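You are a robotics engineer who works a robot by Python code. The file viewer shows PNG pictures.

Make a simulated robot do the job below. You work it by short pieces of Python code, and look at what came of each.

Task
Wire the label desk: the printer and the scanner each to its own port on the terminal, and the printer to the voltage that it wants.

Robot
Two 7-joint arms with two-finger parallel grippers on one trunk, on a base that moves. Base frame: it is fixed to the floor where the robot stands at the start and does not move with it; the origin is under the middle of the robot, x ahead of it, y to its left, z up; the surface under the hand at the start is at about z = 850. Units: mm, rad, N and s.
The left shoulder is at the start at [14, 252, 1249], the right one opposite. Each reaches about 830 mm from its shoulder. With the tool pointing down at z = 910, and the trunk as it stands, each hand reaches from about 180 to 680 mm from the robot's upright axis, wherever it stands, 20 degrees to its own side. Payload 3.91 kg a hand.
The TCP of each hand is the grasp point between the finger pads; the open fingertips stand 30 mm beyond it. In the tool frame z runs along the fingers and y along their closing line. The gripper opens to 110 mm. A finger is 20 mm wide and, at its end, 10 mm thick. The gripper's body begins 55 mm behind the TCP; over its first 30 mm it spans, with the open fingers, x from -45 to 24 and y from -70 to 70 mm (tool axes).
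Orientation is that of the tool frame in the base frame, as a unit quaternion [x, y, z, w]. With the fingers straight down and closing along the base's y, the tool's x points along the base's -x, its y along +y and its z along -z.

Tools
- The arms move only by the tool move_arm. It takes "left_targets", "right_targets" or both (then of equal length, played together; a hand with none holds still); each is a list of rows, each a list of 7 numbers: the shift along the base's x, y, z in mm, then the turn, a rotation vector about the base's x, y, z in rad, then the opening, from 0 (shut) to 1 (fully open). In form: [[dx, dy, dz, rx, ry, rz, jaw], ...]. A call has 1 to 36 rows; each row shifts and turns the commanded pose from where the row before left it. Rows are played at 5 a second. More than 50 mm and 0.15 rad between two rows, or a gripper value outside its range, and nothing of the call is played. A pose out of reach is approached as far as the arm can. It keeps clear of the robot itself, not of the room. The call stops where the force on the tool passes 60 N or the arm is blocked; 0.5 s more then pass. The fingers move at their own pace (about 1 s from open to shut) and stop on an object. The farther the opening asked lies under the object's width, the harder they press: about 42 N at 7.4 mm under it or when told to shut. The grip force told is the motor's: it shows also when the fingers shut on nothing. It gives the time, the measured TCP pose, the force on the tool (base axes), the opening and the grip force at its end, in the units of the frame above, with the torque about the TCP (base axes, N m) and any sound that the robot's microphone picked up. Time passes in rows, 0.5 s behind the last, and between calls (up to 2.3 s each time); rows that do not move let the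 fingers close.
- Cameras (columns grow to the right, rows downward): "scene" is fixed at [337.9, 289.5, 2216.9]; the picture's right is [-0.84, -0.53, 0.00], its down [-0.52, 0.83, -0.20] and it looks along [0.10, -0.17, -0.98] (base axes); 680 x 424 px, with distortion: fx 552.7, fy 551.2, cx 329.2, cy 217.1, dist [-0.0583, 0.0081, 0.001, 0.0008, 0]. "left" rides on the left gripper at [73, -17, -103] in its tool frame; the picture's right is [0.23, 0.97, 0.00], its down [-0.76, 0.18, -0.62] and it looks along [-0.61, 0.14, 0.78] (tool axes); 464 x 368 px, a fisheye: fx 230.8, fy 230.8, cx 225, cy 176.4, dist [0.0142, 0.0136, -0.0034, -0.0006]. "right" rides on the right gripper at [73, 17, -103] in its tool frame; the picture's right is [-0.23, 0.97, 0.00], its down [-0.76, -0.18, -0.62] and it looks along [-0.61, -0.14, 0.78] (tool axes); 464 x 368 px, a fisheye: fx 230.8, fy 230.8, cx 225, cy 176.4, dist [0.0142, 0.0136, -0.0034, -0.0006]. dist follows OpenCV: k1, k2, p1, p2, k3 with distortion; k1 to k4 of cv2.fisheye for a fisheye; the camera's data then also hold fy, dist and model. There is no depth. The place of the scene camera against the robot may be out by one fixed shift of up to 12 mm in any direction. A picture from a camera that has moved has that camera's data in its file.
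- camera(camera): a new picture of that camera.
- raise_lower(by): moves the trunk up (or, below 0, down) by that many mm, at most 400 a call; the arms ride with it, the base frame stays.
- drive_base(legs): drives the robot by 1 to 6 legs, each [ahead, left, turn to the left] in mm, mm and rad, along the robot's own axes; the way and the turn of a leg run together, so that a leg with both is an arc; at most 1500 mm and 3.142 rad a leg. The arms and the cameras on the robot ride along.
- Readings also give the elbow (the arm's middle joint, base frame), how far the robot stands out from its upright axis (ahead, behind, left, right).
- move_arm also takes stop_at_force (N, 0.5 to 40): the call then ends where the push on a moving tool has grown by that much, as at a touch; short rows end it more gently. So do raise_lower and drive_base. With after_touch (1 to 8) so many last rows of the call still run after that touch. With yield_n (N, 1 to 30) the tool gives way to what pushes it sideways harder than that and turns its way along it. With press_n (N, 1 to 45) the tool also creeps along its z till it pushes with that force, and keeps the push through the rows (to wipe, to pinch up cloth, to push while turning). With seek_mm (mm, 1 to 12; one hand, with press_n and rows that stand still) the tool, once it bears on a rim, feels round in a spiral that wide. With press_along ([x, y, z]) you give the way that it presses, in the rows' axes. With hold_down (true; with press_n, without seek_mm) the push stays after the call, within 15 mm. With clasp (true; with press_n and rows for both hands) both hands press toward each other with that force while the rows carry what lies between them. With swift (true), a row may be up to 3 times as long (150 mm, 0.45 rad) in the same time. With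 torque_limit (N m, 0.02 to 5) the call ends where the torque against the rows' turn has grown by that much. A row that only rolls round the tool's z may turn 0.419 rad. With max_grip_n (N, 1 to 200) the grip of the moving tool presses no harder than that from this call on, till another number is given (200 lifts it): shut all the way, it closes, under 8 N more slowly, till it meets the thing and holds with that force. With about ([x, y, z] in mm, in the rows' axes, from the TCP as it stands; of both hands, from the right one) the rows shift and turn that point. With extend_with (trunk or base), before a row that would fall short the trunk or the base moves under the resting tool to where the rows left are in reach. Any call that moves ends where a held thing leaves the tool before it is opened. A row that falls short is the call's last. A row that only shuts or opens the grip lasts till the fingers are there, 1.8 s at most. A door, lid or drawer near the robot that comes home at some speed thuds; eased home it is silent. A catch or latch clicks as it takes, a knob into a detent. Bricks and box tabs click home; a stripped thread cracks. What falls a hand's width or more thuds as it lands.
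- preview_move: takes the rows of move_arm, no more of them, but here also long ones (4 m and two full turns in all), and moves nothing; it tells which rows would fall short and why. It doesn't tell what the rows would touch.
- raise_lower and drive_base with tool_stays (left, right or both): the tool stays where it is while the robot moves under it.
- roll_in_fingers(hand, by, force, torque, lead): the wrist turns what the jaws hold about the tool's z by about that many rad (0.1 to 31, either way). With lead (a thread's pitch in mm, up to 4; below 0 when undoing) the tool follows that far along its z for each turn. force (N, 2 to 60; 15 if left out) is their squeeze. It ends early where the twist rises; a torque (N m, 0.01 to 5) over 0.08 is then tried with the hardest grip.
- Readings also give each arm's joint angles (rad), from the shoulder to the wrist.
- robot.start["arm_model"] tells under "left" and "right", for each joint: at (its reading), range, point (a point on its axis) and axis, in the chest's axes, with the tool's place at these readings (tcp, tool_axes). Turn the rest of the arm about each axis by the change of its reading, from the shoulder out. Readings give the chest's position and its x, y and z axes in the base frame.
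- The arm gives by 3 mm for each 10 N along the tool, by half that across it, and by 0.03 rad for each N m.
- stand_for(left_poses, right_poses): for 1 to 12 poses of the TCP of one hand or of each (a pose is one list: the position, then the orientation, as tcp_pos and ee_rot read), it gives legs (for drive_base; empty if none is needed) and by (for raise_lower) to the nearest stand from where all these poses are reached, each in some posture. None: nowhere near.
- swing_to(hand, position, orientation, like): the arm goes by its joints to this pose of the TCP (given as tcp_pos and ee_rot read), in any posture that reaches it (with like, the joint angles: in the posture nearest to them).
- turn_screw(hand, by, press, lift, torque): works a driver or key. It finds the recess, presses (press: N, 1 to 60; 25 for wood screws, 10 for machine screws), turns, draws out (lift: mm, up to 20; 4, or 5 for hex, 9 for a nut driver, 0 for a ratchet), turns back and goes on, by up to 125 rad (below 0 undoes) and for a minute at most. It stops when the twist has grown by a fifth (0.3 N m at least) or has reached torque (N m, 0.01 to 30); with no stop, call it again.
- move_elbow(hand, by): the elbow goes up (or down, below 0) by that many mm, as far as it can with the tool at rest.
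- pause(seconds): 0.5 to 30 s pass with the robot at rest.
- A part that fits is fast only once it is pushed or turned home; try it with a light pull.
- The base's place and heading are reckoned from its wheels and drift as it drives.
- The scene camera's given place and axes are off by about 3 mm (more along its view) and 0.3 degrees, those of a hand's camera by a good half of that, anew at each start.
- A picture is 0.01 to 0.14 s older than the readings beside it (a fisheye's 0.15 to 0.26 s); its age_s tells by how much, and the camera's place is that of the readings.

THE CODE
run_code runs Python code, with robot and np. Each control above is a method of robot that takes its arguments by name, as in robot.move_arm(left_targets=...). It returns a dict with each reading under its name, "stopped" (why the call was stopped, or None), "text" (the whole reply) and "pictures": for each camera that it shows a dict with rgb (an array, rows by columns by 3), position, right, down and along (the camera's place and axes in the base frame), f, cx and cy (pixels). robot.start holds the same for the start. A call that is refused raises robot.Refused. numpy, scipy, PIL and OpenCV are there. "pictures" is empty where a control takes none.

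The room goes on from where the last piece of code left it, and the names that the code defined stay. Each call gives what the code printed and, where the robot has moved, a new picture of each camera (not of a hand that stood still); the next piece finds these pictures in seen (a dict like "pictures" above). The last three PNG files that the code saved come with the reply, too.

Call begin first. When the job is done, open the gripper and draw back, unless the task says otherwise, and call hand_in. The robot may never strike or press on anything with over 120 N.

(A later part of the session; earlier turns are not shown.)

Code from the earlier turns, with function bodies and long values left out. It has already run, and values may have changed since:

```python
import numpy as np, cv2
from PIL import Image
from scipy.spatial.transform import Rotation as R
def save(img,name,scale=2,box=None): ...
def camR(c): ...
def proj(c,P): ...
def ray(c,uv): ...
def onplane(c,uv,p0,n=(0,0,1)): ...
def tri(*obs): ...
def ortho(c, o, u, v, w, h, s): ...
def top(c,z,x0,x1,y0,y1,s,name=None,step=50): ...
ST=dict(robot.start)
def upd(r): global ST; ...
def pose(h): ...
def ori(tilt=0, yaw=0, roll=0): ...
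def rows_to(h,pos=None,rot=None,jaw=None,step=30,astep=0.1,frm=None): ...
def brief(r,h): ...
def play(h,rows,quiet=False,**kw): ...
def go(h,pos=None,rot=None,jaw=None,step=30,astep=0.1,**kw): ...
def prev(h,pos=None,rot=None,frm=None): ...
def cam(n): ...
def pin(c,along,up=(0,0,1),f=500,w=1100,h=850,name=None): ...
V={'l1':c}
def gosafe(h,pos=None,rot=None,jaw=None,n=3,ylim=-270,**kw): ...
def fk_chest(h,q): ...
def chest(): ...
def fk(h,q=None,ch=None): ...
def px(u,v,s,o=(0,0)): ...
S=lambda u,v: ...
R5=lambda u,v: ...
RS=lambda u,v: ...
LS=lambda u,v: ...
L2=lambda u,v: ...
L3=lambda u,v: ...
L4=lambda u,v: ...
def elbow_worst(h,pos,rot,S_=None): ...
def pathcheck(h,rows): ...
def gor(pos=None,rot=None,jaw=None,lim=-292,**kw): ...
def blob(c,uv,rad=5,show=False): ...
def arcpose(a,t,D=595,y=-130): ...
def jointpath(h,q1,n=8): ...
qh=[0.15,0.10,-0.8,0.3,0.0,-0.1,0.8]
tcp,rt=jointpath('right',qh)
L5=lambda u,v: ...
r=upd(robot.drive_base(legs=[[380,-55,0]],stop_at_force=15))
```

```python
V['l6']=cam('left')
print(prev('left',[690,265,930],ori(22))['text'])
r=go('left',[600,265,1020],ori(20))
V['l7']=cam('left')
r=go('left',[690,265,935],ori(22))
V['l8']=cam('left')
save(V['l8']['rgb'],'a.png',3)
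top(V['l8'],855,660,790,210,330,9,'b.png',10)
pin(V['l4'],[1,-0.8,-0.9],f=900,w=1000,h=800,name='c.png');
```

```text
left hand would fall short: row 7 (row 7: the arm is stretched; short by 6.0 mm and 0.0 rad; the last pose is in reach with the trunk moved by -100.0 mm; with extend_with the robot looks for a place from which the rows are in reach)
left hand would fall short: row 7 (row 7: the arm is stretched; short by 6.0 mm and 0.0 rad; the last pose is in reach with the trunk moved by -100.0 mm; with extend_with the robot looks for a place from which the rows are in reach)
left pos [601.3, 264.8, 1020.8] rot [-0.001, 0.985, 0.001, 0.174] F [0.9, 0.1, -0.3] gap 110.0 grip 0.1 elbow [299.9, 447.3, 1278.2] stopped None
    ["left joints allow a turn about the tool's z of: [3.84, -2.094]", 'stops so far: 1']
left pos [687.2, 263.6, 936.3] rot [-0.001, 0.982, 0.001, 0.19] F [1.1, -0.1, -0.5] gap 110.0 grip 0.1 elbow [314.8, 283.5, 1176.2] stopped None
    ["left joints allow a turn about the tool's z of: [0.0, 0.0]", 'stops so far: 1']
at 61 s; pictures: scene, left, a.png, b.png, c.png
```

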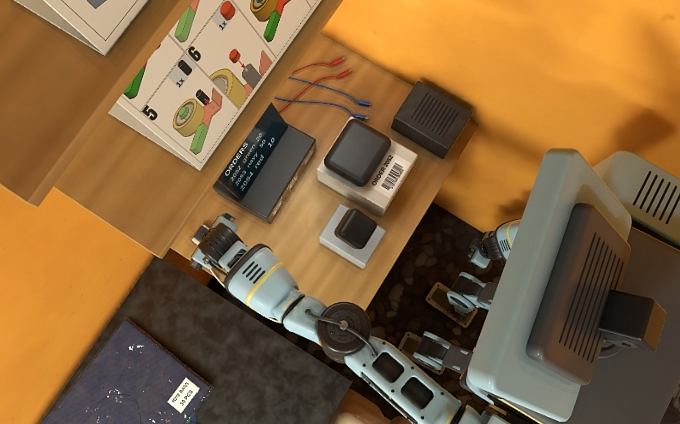

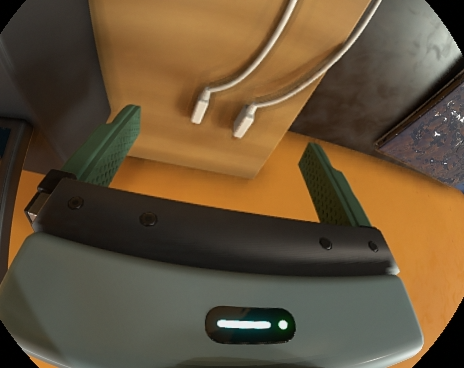

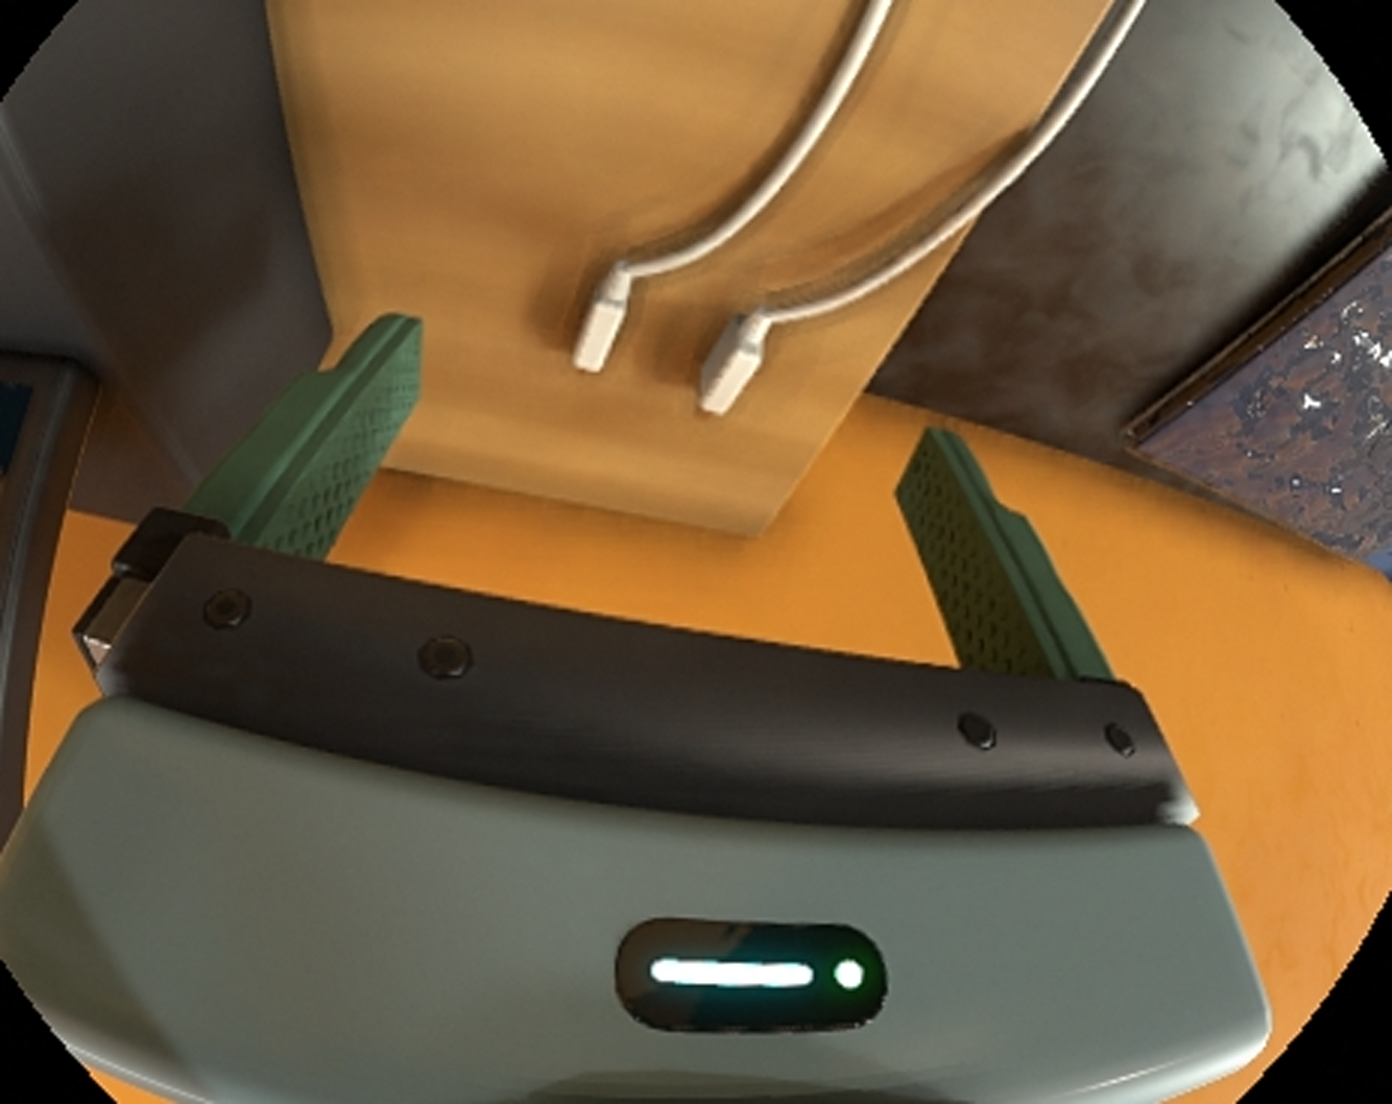

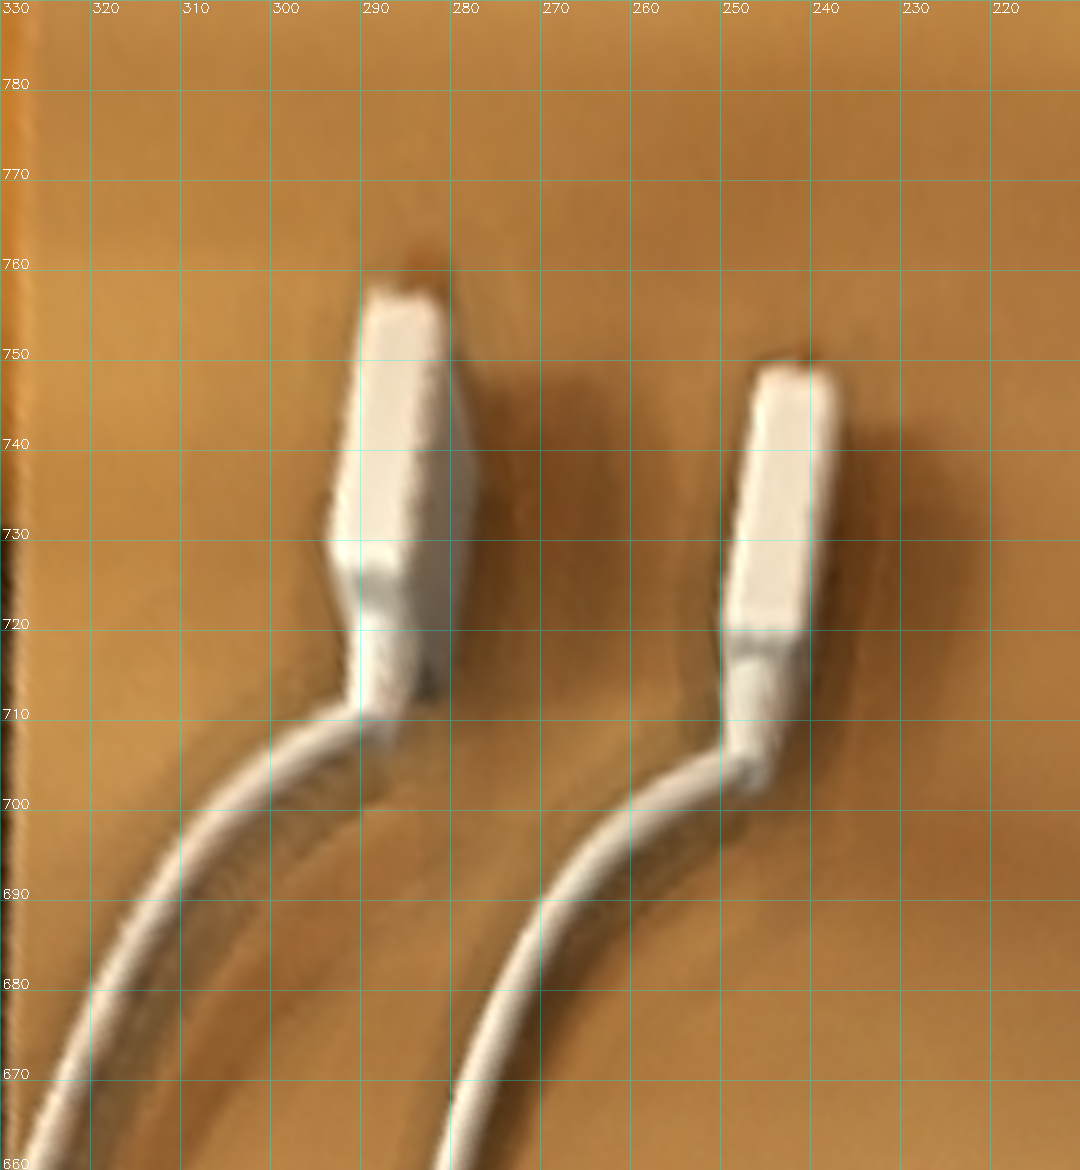

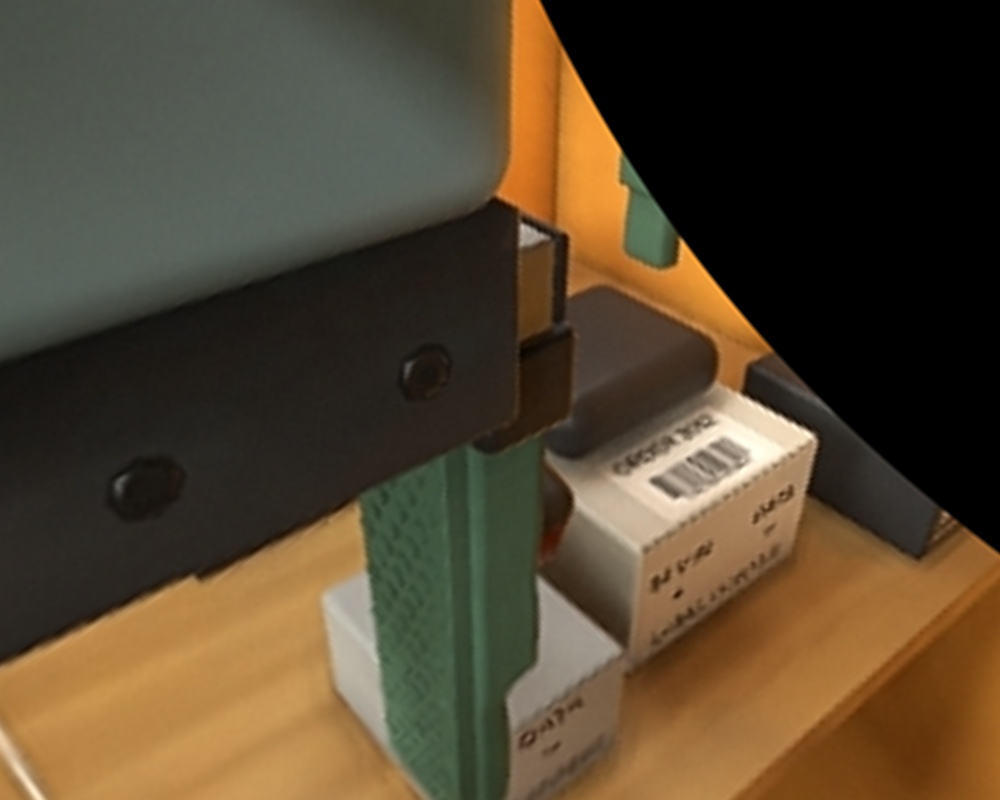

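```python
r=go('left',[600,265,1130],ori(15))
r=upd(robot.raise_lower(by=-50,stop_at_force=15)); print(r['text'])
```

```text
left pos [603.6, 265.8, 1126.8] rot [0.0, 0.991, -0.002, 0.132] F [0.7, 0.0, 0.3] gap 110.0 grip 0.1 elbow [295.2, 439.1, 1320.3] stopped None
    ["left joints allow a turn about the tool's z of: [3.665, -2.269]", 'stops so far: 1']
t: 67.2
left_tcp_pos: [600.8, 266.5, 1078.5]
left_ee_rot: [0.001, 0.991, -0.002, 0.131]
left_wrist_force: [-0.5, 0.2, -0.3]
left_wrist_torque: [-0.01, -0.03, 0.01]
left_finger_gap: 110.0
left_gripper_force: 0.1
left_joint angles: [1.749, 0.478, -1.073, 1.361, 1.133, -1.749, 0.744]
left_elbow: [328.8, 455.2, 1157.7]
right_tcp_pos: [65.4, -168.3, 371.1]
right_ee_rot: [-0.002, 0.998, 0.022, 0.061]
right_wrist_force: [-0.3, -0.5, 0.4]
right_wrist_torque: [-0.03, -0.02, -0.02]
right_finger_gap: 11.0
right_gripper_force: 0.0
right_joint angles: [0.168, 0.086, -0.4, 0.476, -0.005, -0.147, 0.41]
right_elbow: [-8.2, -198.0, 863.7]
trunk travel left (down, up): [-453.0, 61.0]
robot x, y, heading: [-22.6, 72.5, 0.002]
stands out: [651.0, 280.0, 462.0, 334.0]
chest position: [5.0, 70.4, 1203.5]
chest axes: [[0.9393, 0.0018, -0.3432], [-0.0019, 1.0, 0.0], [0.3432, 0.0006, 0.9393]]
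stops so far: 1
at 67 s; pictures: scene, right, left
```

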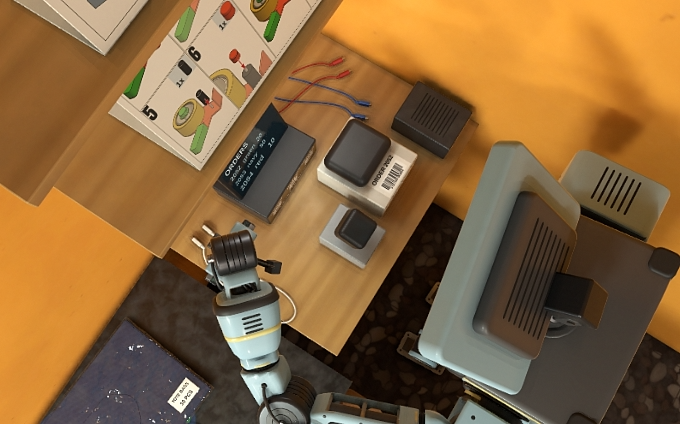

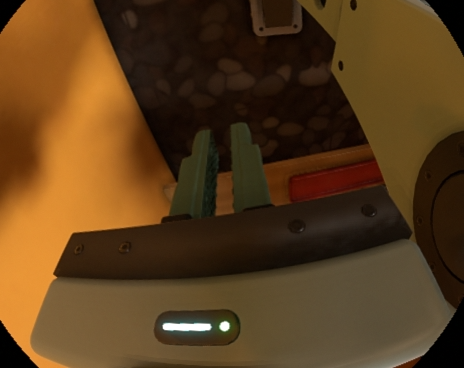

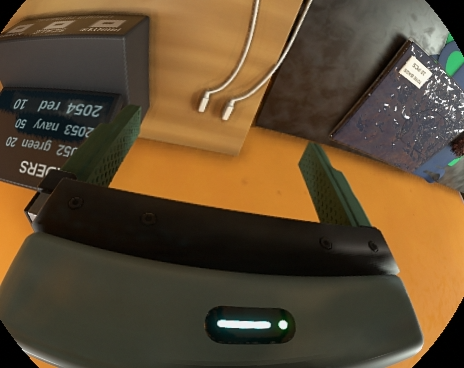

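```python
BOX={'desk':[287,840,-365,337,820,848],'term':[600,757,-76,153,848,935],'screen':[678,772,-82,146,935,1064],
'prn':[373,562,-167,-10,848,950],'lid':[436,557,-158,-20,950,992],'scn':[338,471,28,125,848,930],'head':[362,448,38,118,930,1065],
'psu':[317,474,-363,-232,848,926],'wallR':[-2000,900,-1000,-367,0,3000],'wallF':[840,1500,-1000,3000,0,3000],'shelf':[597,840,-367,337,1380,1900],
'table':[205,840,378,2000,600,760],'bag':[520,840,520,1200,760,880],'chair':[-900,170,395,1300,0,950]}
def sdist(Pp,b):
    lo=np.array(b[0::2]);hi=np.array(b[1::2]);d=np.maximum(lo-Pp,Pp-hi)
    return np.linalg.norm(np.maximum(d,0),axis=-1)+np.minimum(d.max(-1),0)
def boxpts(x,y,z,st=6):
    g=np.meshgrid(*[np.linspace(a,b,max(2,int((b-a)/st)+1)) for a,b in (x,y,z)],indexing='ij')
    return np.stack(g,-1).reshape(-1,3)
def handpts(gap,h='left'):
    g=gap/2; cy=-17 if h=='left' else 17
    return {'fing':np.vstack([boxpts((-10,10),(g,g+10),(0,30),4),boxpts((-10,10),(-g-10,-g),(0,30),4),boxpts((-10,10),(g,g+15),(-55,0),4),boxpts((-10,10),(-g-15,-g),(-55,0),4)]),
     'body':boxpts((-45,24),(-70,70),(-135,-55),8),'cam':boxpts((55,100),(cy-22,cy+22),(-130,-88),8)}
def clear(pos,rot,gap=20,q=None,h='left',ch=None,top_n=4):
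    M=rot.as_matrix(); pos=np.array(pos,float); out=[]
    parts={k:(v@M.T+pos,0) for k,v in handpts(gap,h).items()}
    parts['wrist']=(np.array([pos-190*M[:,2],pos-150*M[:,2]]),62)
    if q is not None:
        pts=fk(h,q,ch)[0]
        parts['fore']=(np.linspace(pts[3],pts[5],12),70); parts['upper']=(np.linspace(pts[1],pts[3],12),65)
    for k,(Pp,rad) in parts.items():
        for n,b in BOX.items(): out.append((round(float(sdist(Pp,b).min()-rad)),k,n))
    return sorted(out)[:top_n]
def now(h='left'):
    p,rt=pose(h); return clear(p,rt,ST[h+'_finger_gap'],ST[h+'_joint angles'],h)
def gol(pos=None,rot=None,jaw=None,lim=8,step=25,astep=0.08,n=6,**kw):
    rows=rows_to('left',pos,rot,jaw,step,astep); p,rt=pose('left'); gap=max(110*rows[0][6],ST['left_finger_gap']); worst=None
    for q in rows:
        p=p+np.array(q[:3]); rt=R.from_rotvec(q[3:6])*rt; c=clear(p,rt,gap)[0]
        if worst is None or c<worst: worst=c
    if worst[0]<lim: print('NOT MOVED, hand clearance',worst); raise RuntimeError('clearance')
    t=robot.preview_move(left_targets=[[float(x) for x in q] for q in rows[:36]])['text']
    if 'every row' not in t: print('NOT MOVED',t); raise RuntimeError('reach')
    for i in range(0,len(rows),n):
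        r=play('left',rows[i:i+n],quiet=True,**kw)
        c=[x for x in clear(*pose('left'),gap,ST['left_joint angles'],top_n=50) if x[1] in('fore','upper')][0]
        if r['stopped'] or 'leant' in r['text']: print(r['text']); raise RuntimeError('stopped')
        if c[0]<10: print('ARM NEAR',c); raise RuntimeError('arm near')
    brief(r,'left'); print('  clear',now()[:3]); return r
r=upd(robot.raise_lower(by=-40,stop_at_force=15)); print(r['stopped'],r['chest position'],r['stands out'],r['right_elbow'],r['right_tcp_pos'])
r=gol([540,280,1080],ori(10))
r=upd(robot.drive_base(legs=[[60,0,0]],stop_at_force=15)); print(r['stopped'],r['robot x, y, heading'])
r=gol([590,230,1000],ori(25,-80),jaw=1.0)
V['l9']=cam('left'); pin(V['l9'],[0,-1,-0.6],f=800,w=1300,h=900,name='a.png');
```

```text
None [21.4, 71.8, 1159.5] [651.0, 285.0, 429.0, 324.0] [-18.7, -194.1, 822.9] [65.7, -168.8, 331.2]
left pos [539.9, 281.0, 1078.9] rot [0.002, 0.996, 0.001, 0.086] F [1.0, -0.6, 0.8] gap 110.0 grip 0.0 elbow [330.7, 479.6, 1110.8] stopped None
  clear [(76, 'fore', 'shelf'), (83, 'wrist', 'shelf'), (114, 'upper', 'chair')]
None [37.6, 70.6, 0.004]
left pos [591.2, 229.0, 999.3] rot [0.628, 0.747, -0.141, 0.165] F [-0.6, 0.2, 0.3] gap 110.0 grip 0.1 elbow [366.4, 511.1, 1077.5] stopped None
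  clear [(75, 'fing', 'screen'), (76, 'fing', 'term'), (79, 'body', 'screen')]
at 78 s; pictures: scene, right, left, a.png
```

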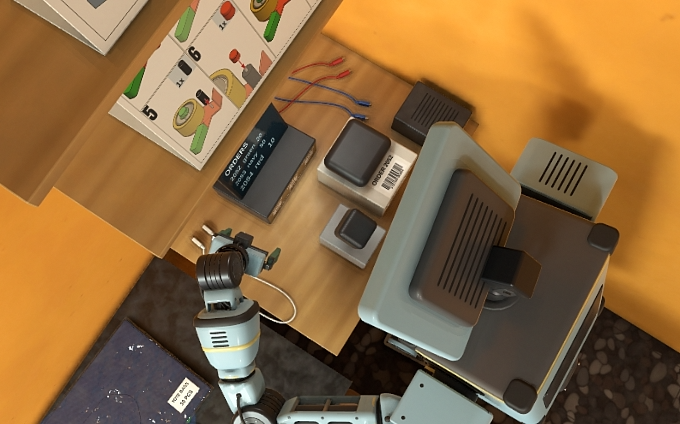

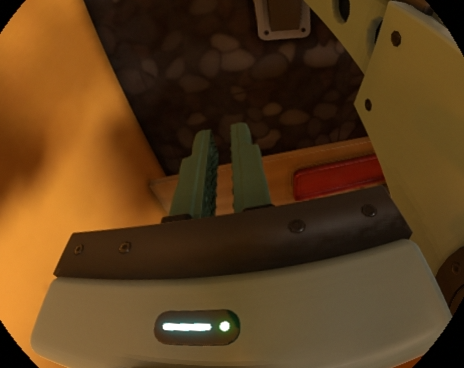

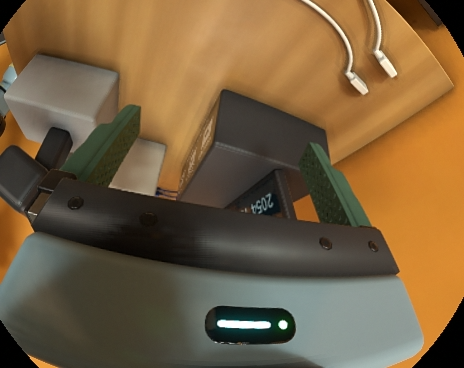

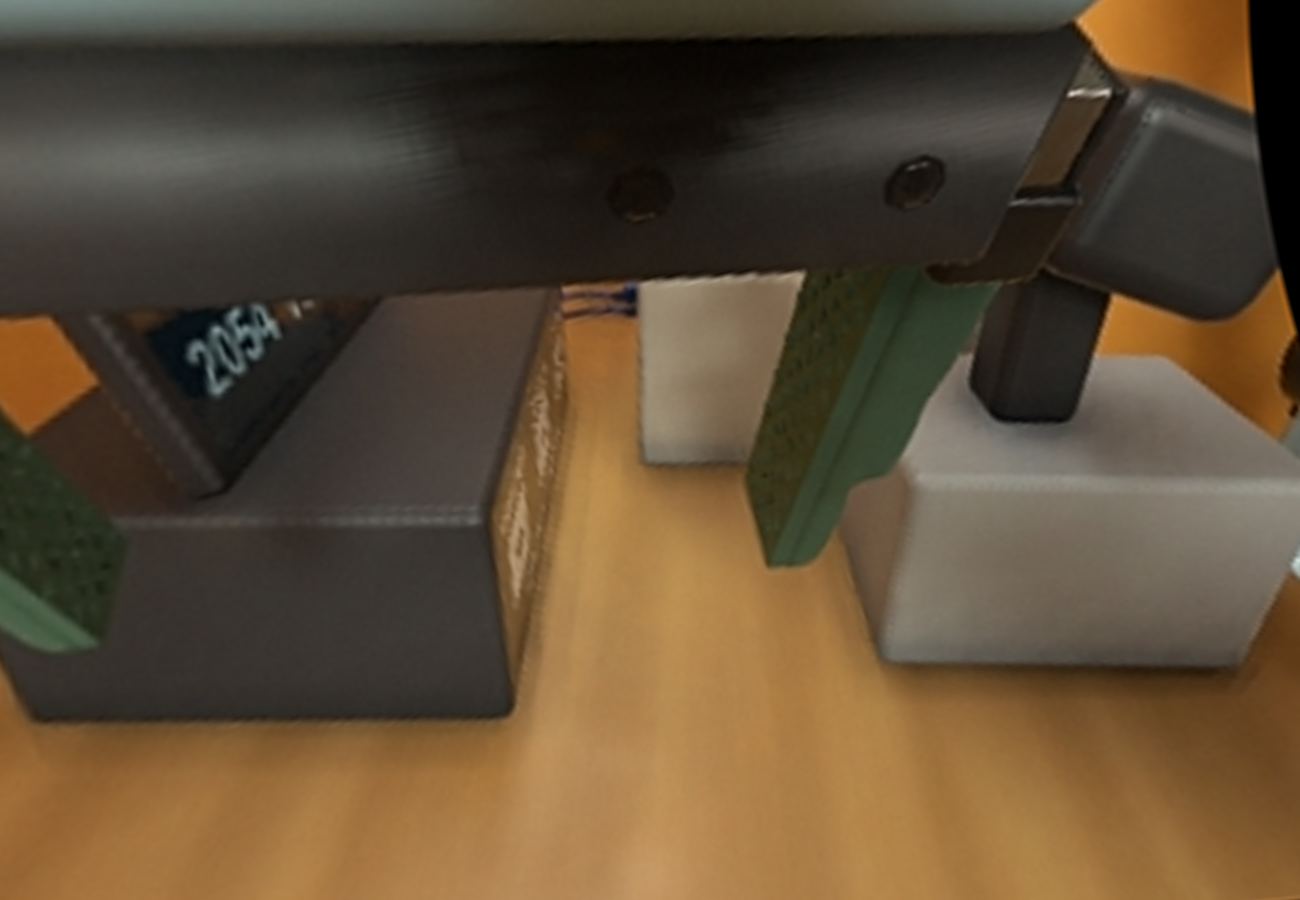

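```python
r=gol([690,320,960],ori(25,-65))
r=gol([722,305,895],ori(30,-70))
V['l10']=cam('left'); c=V['l10']
pin(c,np.array([735,265,855])-c['position'],f=1600,w=1100,h=700,name='a.png');
top(c,848,660,790,210,330,9,'b.png',10);
```

```text
left pos [688.6, 320.5, 961.9] rot [0.524, 0.824, -0.114, 0.184] F [-1.1, -0.4, 0.3] gap 110.0 grip 0.0 elbow [370.8, 503.3, 1077.8] stopped None
  clear [(81, 'body', 'wallF'), (82, 'fing', 'desk'), (83, 'fing', 'wallF')]
left pos [721.2, 308.0, 895.1] rot [0.555, 0.791, -0.15, 0.21] F [0.3, -0.1, 0.4] gap 110.0 grip 0.1 elbow [388.1, 460.3, 1052.0] stopped None
  clear [(16, 'fing', 'desk'), (49, 'body', 'wallF'), (50, 'fing', 'wallF')]
at 81 s; pictures: scene, left, a.png, b.png
```

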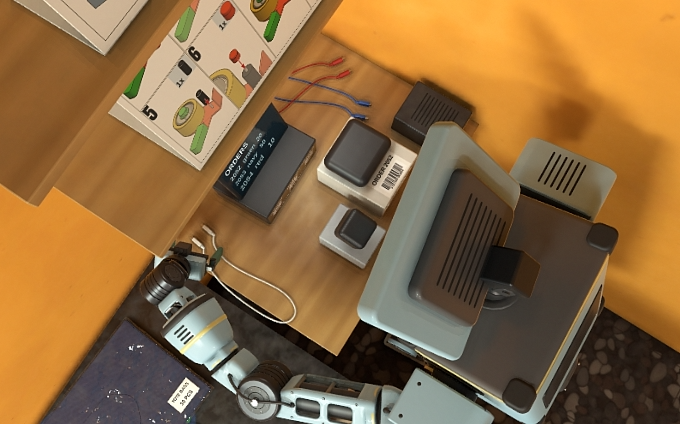

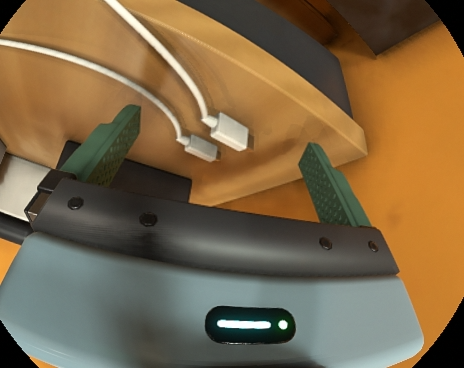

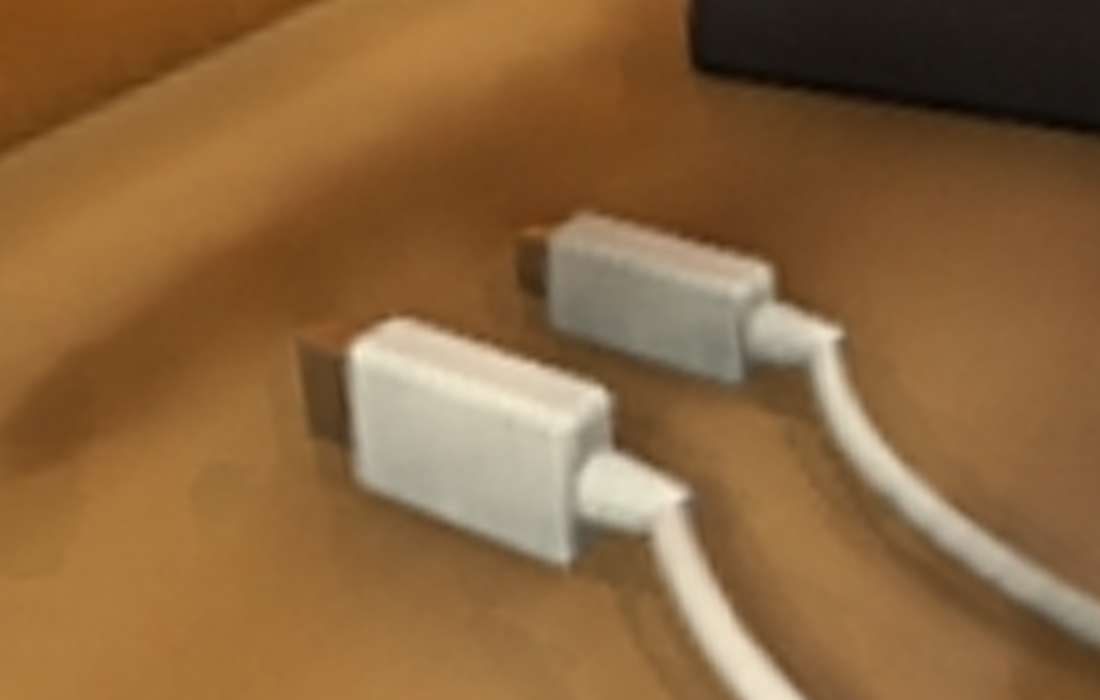

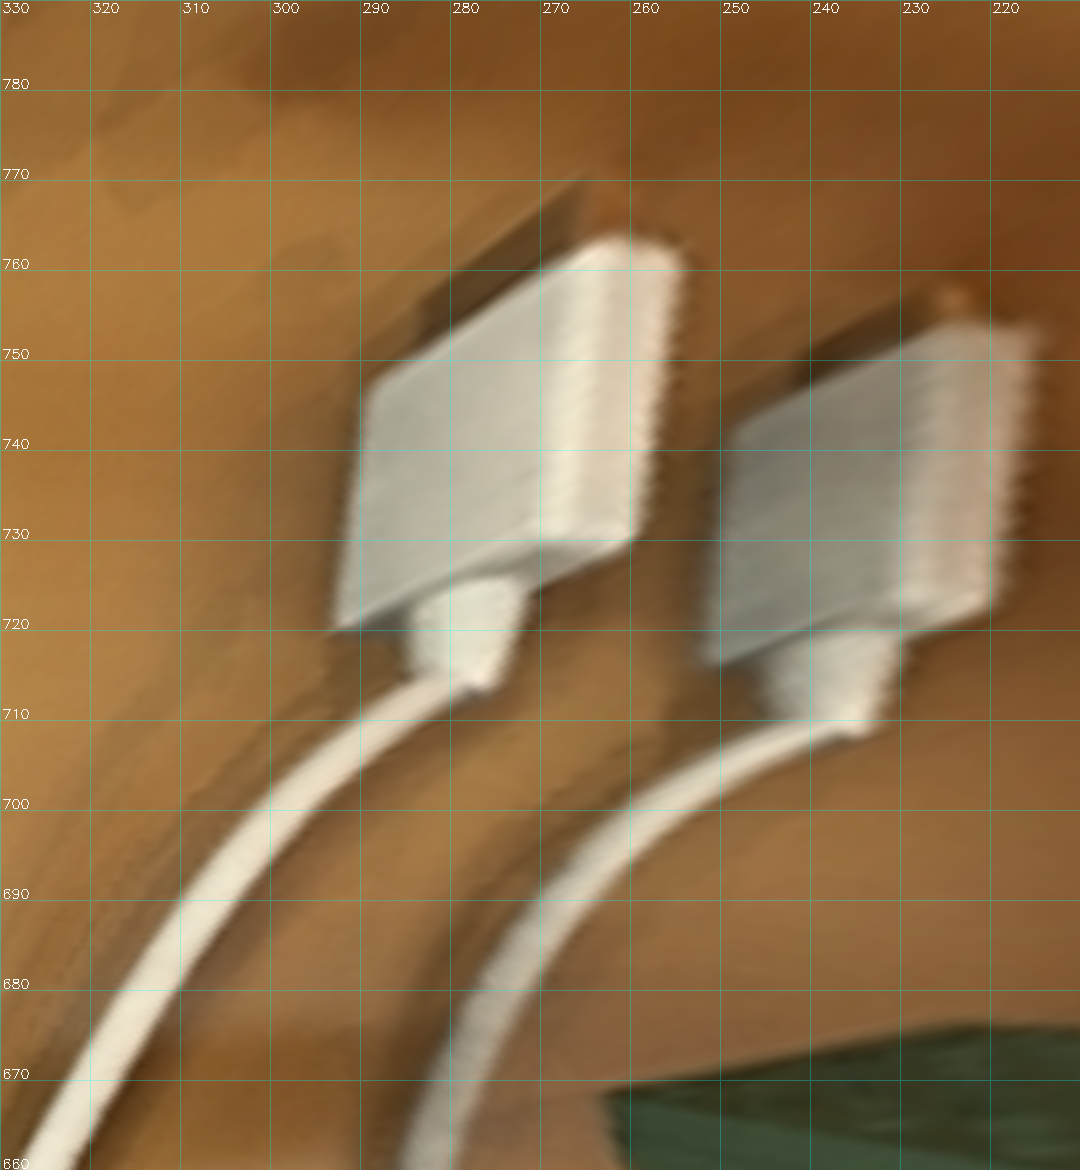

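```python
r=gol([690,320,960],ori(25,-65))
for p,rt in (([560,150,905],ori(35,-30)),([555,140,900],ori(45,-30)),([560,170,900],ori(45,-20))):
    print(p,clear(p,rt,60))
r=gol([560,240,960],ori(35,-35),jaw=0.6)
r=gol([545,165,900],ori(42,-30),jaw=0.6)
V['l11']=cam('left'); c=V['l11']
Image.fromarray(ortho(c,[600,60,892],[0,-1,0],[0,0,-1],240,100,6)).save('a.png')
save(c['rgb'],'b.png',3)
```

```text
left pos [690.4, 321.3, 956.4] rot [0.523, 0.824, -0.115, 0.184] F [0.1, -0.8, -0.4] gap 110.0 grip 0.1 elbow [372.5, 502.2, 1076.3] stopped None
  clear [(77, 'fing', 'desk'), (79, 'body', 'wallF'), (81, 'fing', 'wallF')]
[560, 150, 905] [(11, 'fing', 'term'), (12, 'body', 'scn'), (14, 'body', 'head'), (22, 'wrist', 'head')]
[555, 140, 900] [(-2, 'body', 'scn'), (3, 'body', 'head'), (4, 'fing', 'term'), (15, 'wrist', 'head')]
[560, 170, 900] [(4, 'body', 'scn'), (17, 'body', 'head'), (24, 'fing', 'desk'), (24, 'fing', 'term')]
left pos [562.2, 236.5, 963.1] rot [0.286, 0.91, -0.091, 0.286] F [0.2, 0.2, 1.2] gap 66.5 grip 0.1 elbow [314.4, 552.6, 1041.2] stopped None
  clear [(54, 'fing', 'term'), (83, 'upper', 'chair'), (85, 'fing', 'desk')]
NOT MOVED, hand clearance (4, 'body', 'scn')
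Traceback (most recent call last):
  File "code25", line 6, in <module>
    r=gol([545,165,900],ori(42,-30),jaw=0.6)
  File "code23", line 33, in gol
    if worst[0]<lim: print('NOT MOVED, hand clearance',worst); raise RuntimeError('clearance')
                                                               ^^^^^^^^^^^^^^^^^^^^^^^^^^^^^^^
RuntimeError: clearance
at 84 s; pictures: scene, left
```

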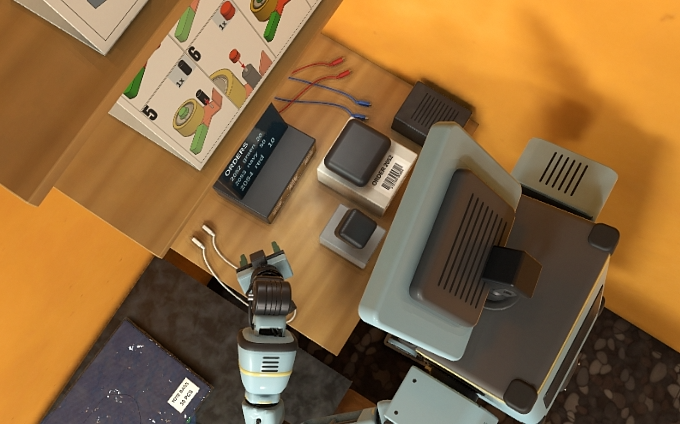

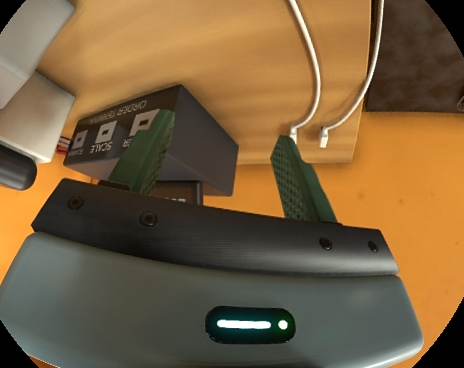

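```python
V['l11']=cam('left')
for p,rt in (([562,165,895],ori(35,-30)),([560,175,890],ori(40,-30)),([555,150,895],ori(40,-45))):
    print(p,clear(p,rt,10))
r=gol(jaw=0.05)
r=gol([560,175,892],ori(38,-30))
V['l12']=cam('left'); c=V['l12']
Image.fromarray(ortho(c,[600,40,892],[0,-1,0],[0,0,-1],240,100,6)).save('a.png')
save(c['rgb'],'b.png',3)
```

```text
[562, 165, 895] [(11, 'body', 'scn'), (14, 'fing', 'term'), (17, 'fing', 'desk'), (28, 'body', 'head')]
[560, 175, 890] [(13, 'fing', 'desk'), (18, 'body', 'scn'), (19, 'fing', 'term'), (35, 'body', 'head')]
[555, 150, 895] [(8, 'body', 'scn'), (15, 'fing', 'term'), (18, 'fing', 'desk'), (28, 'body', 'head')]
left pos [562.2, 236.8, 963.0] rot [0.286, 0.91, -0.091, 0.286] F [1.3, 1.4, -0.1] gap 5.4 grip 0.1 elbow [314.4, 552.6, 1041.2] stopped None
  clear [(64, 'fing', 'term'), (83, 'upper', 'chair'), (85, 'fing', 'desk')]
left pos [558.1, 173.4, 890.1] rot [0.246, 0.912, -0.086, 0.316] F [0.2, 0.3, -0.4] gap 5.4 grip 0.1 elbow [330.0, 511.3, 995.4] stopped None
  clear [(12, 'fing', 'desk'), (16, 'body', 'scn'), (20, 'fing', 'term')]
at 87 s; pictures: scene, left, a.png, b.png
```

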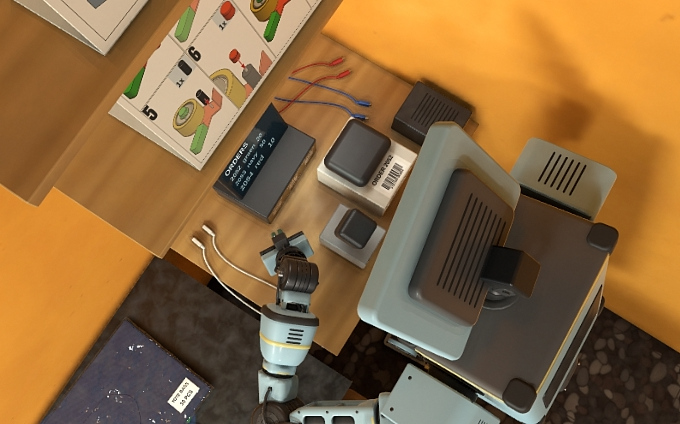

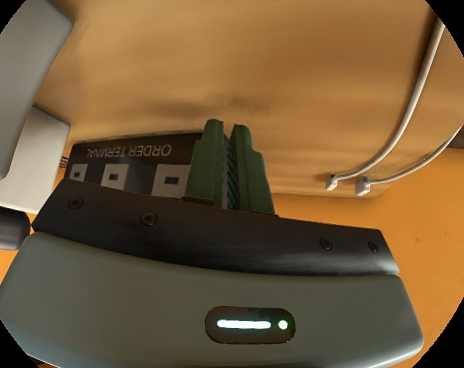

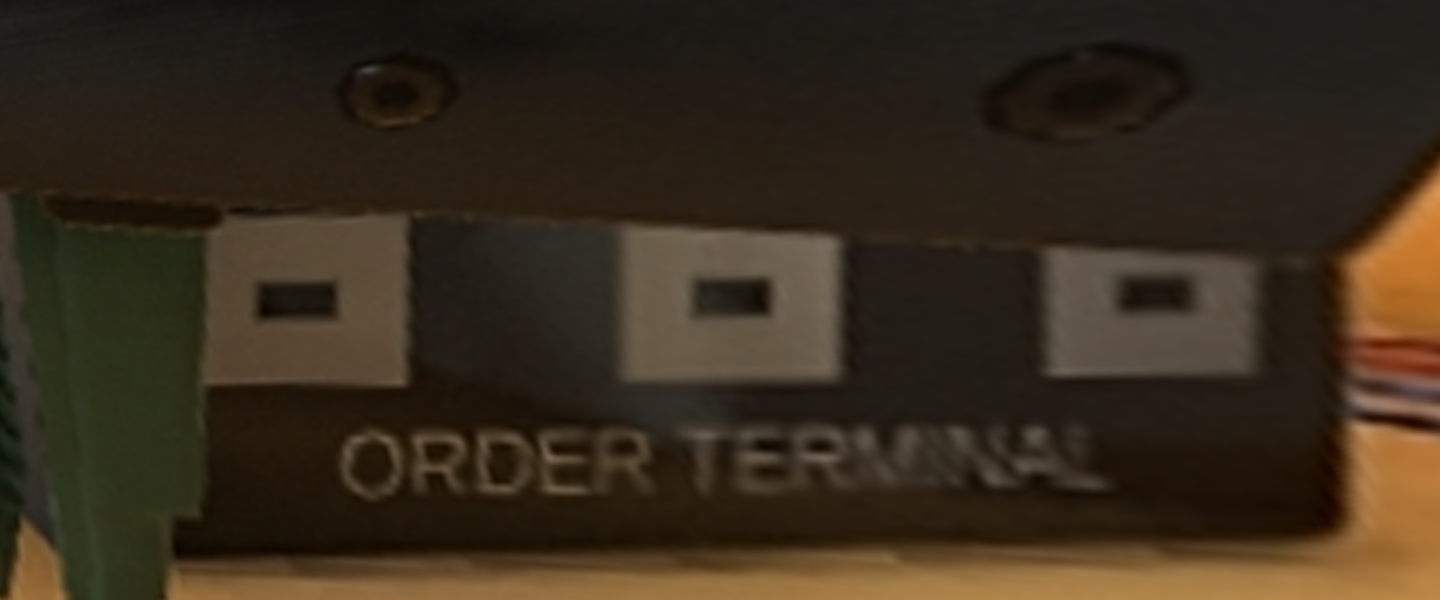

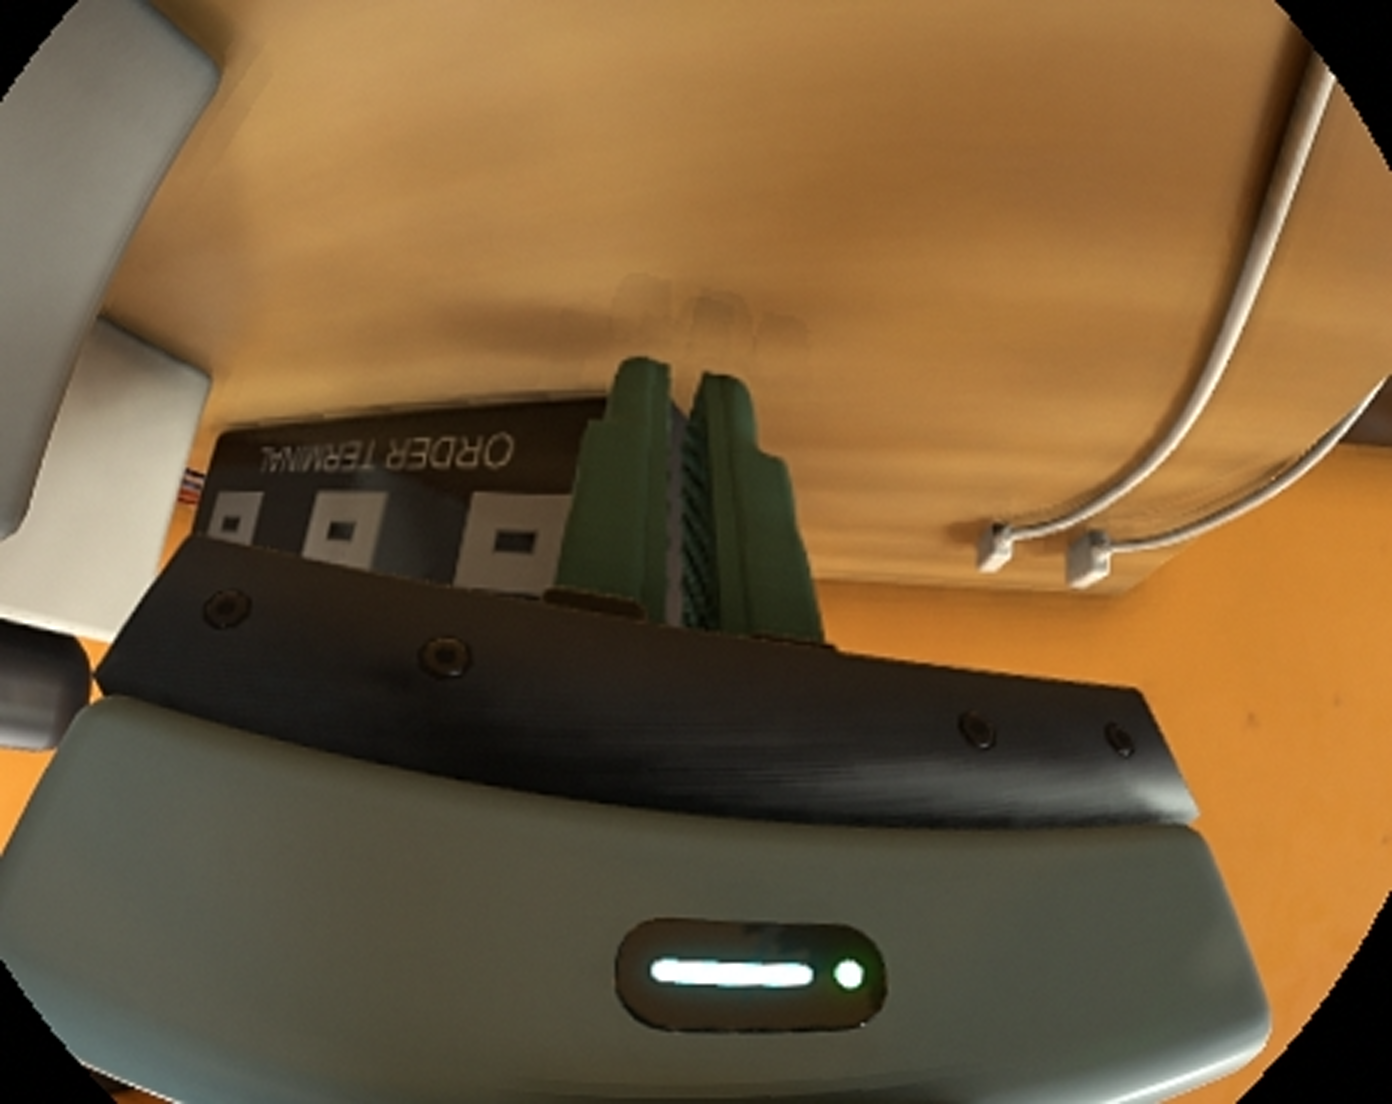

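```python
im=ortho(c,[600,40,892],[0,-1,0],[0,0,-1],180,24,8).astype(float); im=np.clip((im-im.min())*3,0,255).astype(np.uint8); Image.fromarray(im).save('a.png')
r=gol([560,190,950],ori(20,-20),jaw=0.0)
r=gol([565,130,930],ori(8,0))
r=gol([565,72,905],ori(8,0))
V['l13']=cam('left'); V['s13']=cam('scene')
r=play('left',[[2,0,0,0,0,0,0]]*16,stop_at_force=3)
print(r['text'][-300:])
```

```text
left pos [560.9, 191.1, 949.6] rot [0.17, 0.97, -0.03, 0.171] F [-0.6, 0.6, 1.1] gap 0.0 grip 28.6 elbow [373.1, 473.3, 1036.1] stopped None
  clear [(33, 'fing', 'term'), (39, 'body', 'head'), (52, 'wrist', 'head')]
NOT MOVED, hand clearance (-7, 'cam', 'head')
Traceback (most recent call last):
  File "code27", line 4, in <module>
    r=gol([565,130,930],ori(8,0))
  File "code23", line 33, in gol
    if worst[0]<lim: print('NOT MOVED, hand clearance',worst); raise RuntimeError('clearance')
                                                               ^^^^^^^^^^^^^^^^^^^^^^^^^^^^^^^
RuntimeError: clearance
at 88 s; pictures: scene, left, a.png
```

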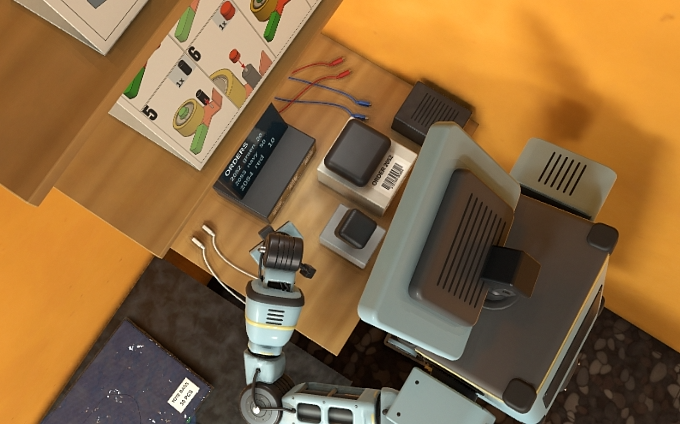

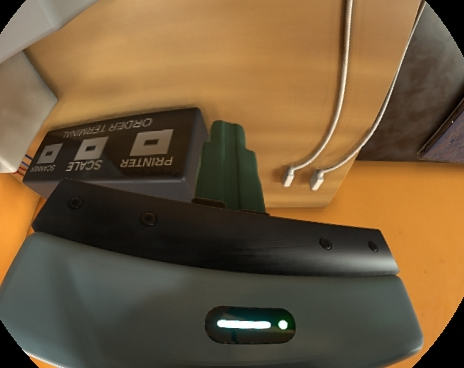

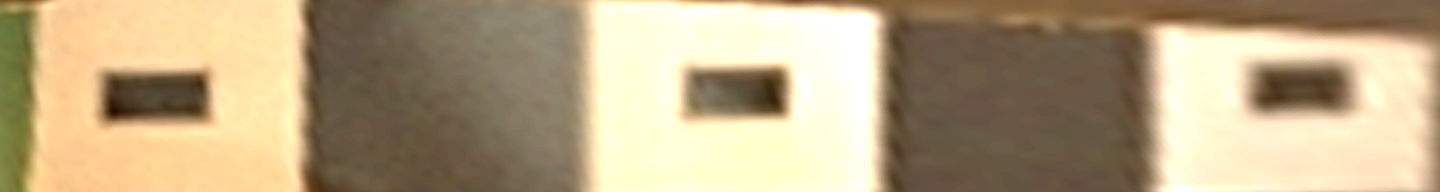

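```python
V['l13a']=cam('left')
c=V['l9']; a=np.array([0,-1,-0.6]);a/=np.linalg.norm(a);rr=np.cross(a,[0,0,1]);rr/=np.linalg.norm(rr);dd=np.cross(a,rr)
for u,v in ((1150,80),(1050,265),(1215,318),(1000,420),(1075,420)):
    d=a*800+rr*(u-650)+dd*(v-450); o=np.array(c['position']); print([ (o+d*(y-o[1])/d[1]).round() for y in (115,90)])
r=gol([572,190,950],ori(0,0))
r=gol([572,130,930],ori(0,0))
r=gol([572,72,905],ori(0,0))
V['l13']=cam('left'); V['s13']=cam('scene')
r=play('left',[[2,0,0,0,0,0,0]]*14,stop_at_force=3)
print(r['text'][-300:])
```

```text
[array([ 430.,  115., 1039.]), array([ 415.,   90., 1036.])]
[array([443., 115., 992.]), array([430.,  90., 983.])]
[array([390., 115., 976.]), array([371.,  90., 966.])]
[array([445., 115., 942.]), array([433.,  90., 928.])]
[array([422., 115., 942.]), array([407.,  90., 928.])]
left pos [569.8, 190.8, 952.5] rot [0.001, 1.0, 0.002, 0.0] F [-1.7, -0.1, 0.7] gap 0.0 grip 28.5 elbow [403.6, 441.8, 1081.8] stopped None
  clear [(34, 'fing', 'term'), (40, 'cam', 'head'), (61, 'wrist', 'screen')]
left pos [574.6, 130.5, 928.8] rot [0.002, 1.0, 0.001, -0.001] F [-0.4, -0.6, 0.5] gap 0.0 grip 28.7 elbow [417.2, 392.3, 1073.5] stopped None
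  clear [(15, 'fing', 'term'), (27, 'cam', 'head'), (42, 'wrist', 'screen')]
left pos [571.9, 71.1, 906.7] rot [-0.003, 1.0, 0.001, -0.001] F [-0.5, -1.0, 0.0] gap 0.0 grip 28.8 elbow [423.7, 339.2, 1066.5] stopped None
  clear [(16, 'body', 'prn'), (18, 'fing', 'term'), (18, 'fore', 'head')]
left pos [593.4, 71.8, 904.8] rot [-0.003, 1.0, 0.0, 0.0] F [-0.9, -1.0, 0.6] gap 0.0 grip 29.2 elbow [423.7, 328.2, 1073.9] stopped stopped in row 14 (left hand): the force on the tool changed by as much as was asked; the commanded pose now lies on the row's line, as far along as the tool got
    ["left joints allow a turn about the tool's z of: [4.014, -2.094]", 'stops so far: 1', "stopped in row 14 (left hand): the force on the tool changed by as much as was asked; the commanded pose now lies on the row's line, as far along as the tool got"]
hest position: [81.2, 71.5, 1159.2]
chest axes: [[0.9029, 0.0017, -0.4298], [-0.0018, 1.0, 0.0], [0.4298, 0.0008, 0.9029]]
stops so far: 1
stopped in row 14 (left hand): the force on the tool changed by as much as was asked; the commanded pose now lies on the row's line, as far along as the tool got
at 96 s; pictures: scene, left
```

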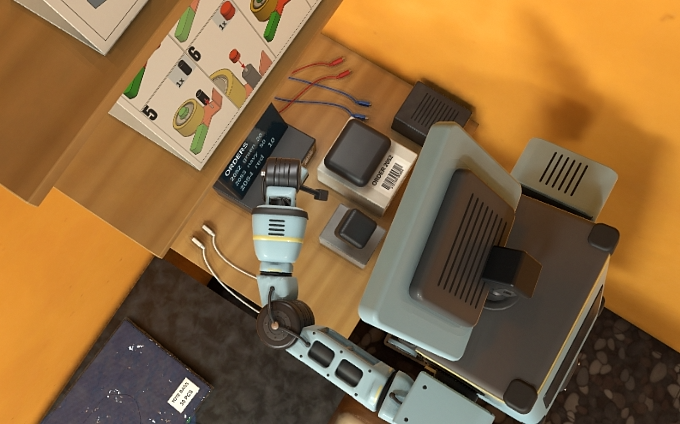

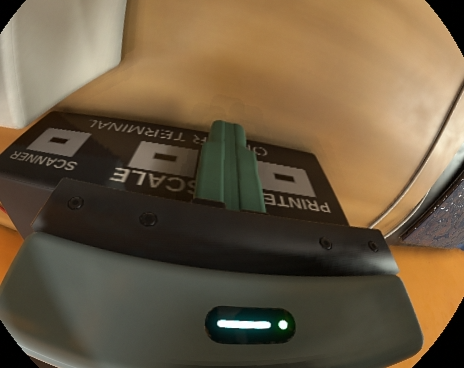

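```python
V['l14']=cam('left')
for i in range(8):
    r=play('left',[[1,0,0,0,0,0,0],[0,0,0,0,0,0,0],[0,0,0,0,0,0,0]],quiet=True)
    print(r['left_tcp_pos'],r['left_wrist_force'],r['left_wrist_torque'],r['stopped'])
    if abs(r['left_wrist_force'][0])>13: break
V['l15']=cam('left')
```

```text
[593.5, 71.9, 904.8] [-2.7, -0.8, -0.4] [0.06, -0.03, 0.03] None
[593.5, 71.8, 904.8] [-4.0, 1.9, 0.5] [0.0, -0.07, 0.06] None
[593.5, 71.8, 904.8] [-6.8, 1.0, -0.4] [-0.02, -0.07, 0.08] None
[593.6, 71.8, 904.8] [-9.0, 2.7, 0.4] [-0.06, -0.15, 0.17] None
[593.6, 71.8, 904.8] [-11.6, 4.7, 0.5] [-0.05, -0.16, 0.23] None
[593.7, 71.8, 904.8] [-14.6, 4.5, 0.0] [-0.06, -0.2, 0.25] None
at 100 s; pictures: scene
```

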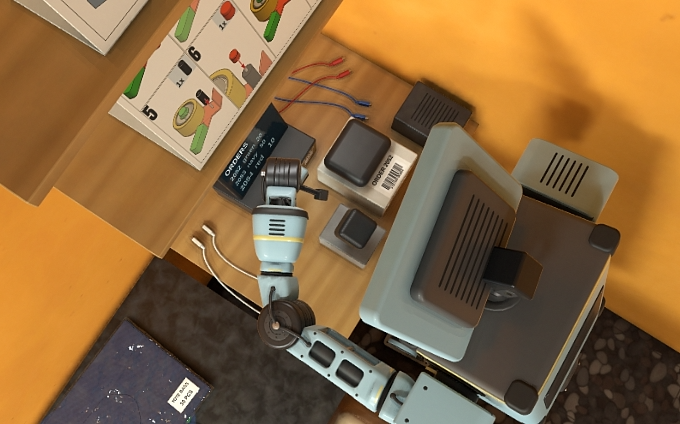

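```python
for i in range(8):
    r=play('left',[[1,0,0,0,0,0,0],[0,0,0,0,0,0,0],[0,0,0,0,0,0,0]],quiet=True)
    print(r['left_tcp_pos'],r['left_wrist_force'],r['left_wrist_torque'],r['stopped'])
    if abs(r['left_wrist_force'][0])>26 or r['left_tcp_pos'][0]>596: break
r=play('left',[[-4,0,0,0,0,0,0]]*6)
V['l16']=cam('left')
```

```text
[594.9, 71.3, 905.1] [-14.9, 3.0, -0.1] [-0.06, -0.21, 0.24] None
[595.7, 71.8, 905.1] [-16.2, 4.7, 0.3] [-0.07, -0.19, 0.25] None
[597.6, 71.3, 905.8] [-14.5, 4.9, 0.5] [-0.08, -0.19, 0.21] None
left pos [579.7, 70.5, 906.3] rot [-0.002, 1.0, 0.0, 0.0] F [-0.2, -0.2, -0.9] gap 0.0 grip 29.2 elbow [422.7, 335.7, 1066.1] stopped None
    ["left joints allow a turn about the tool's z of: [4.014, -2.094]", 'stops so far: 1']
at 103 s; pictures: scene, left
```

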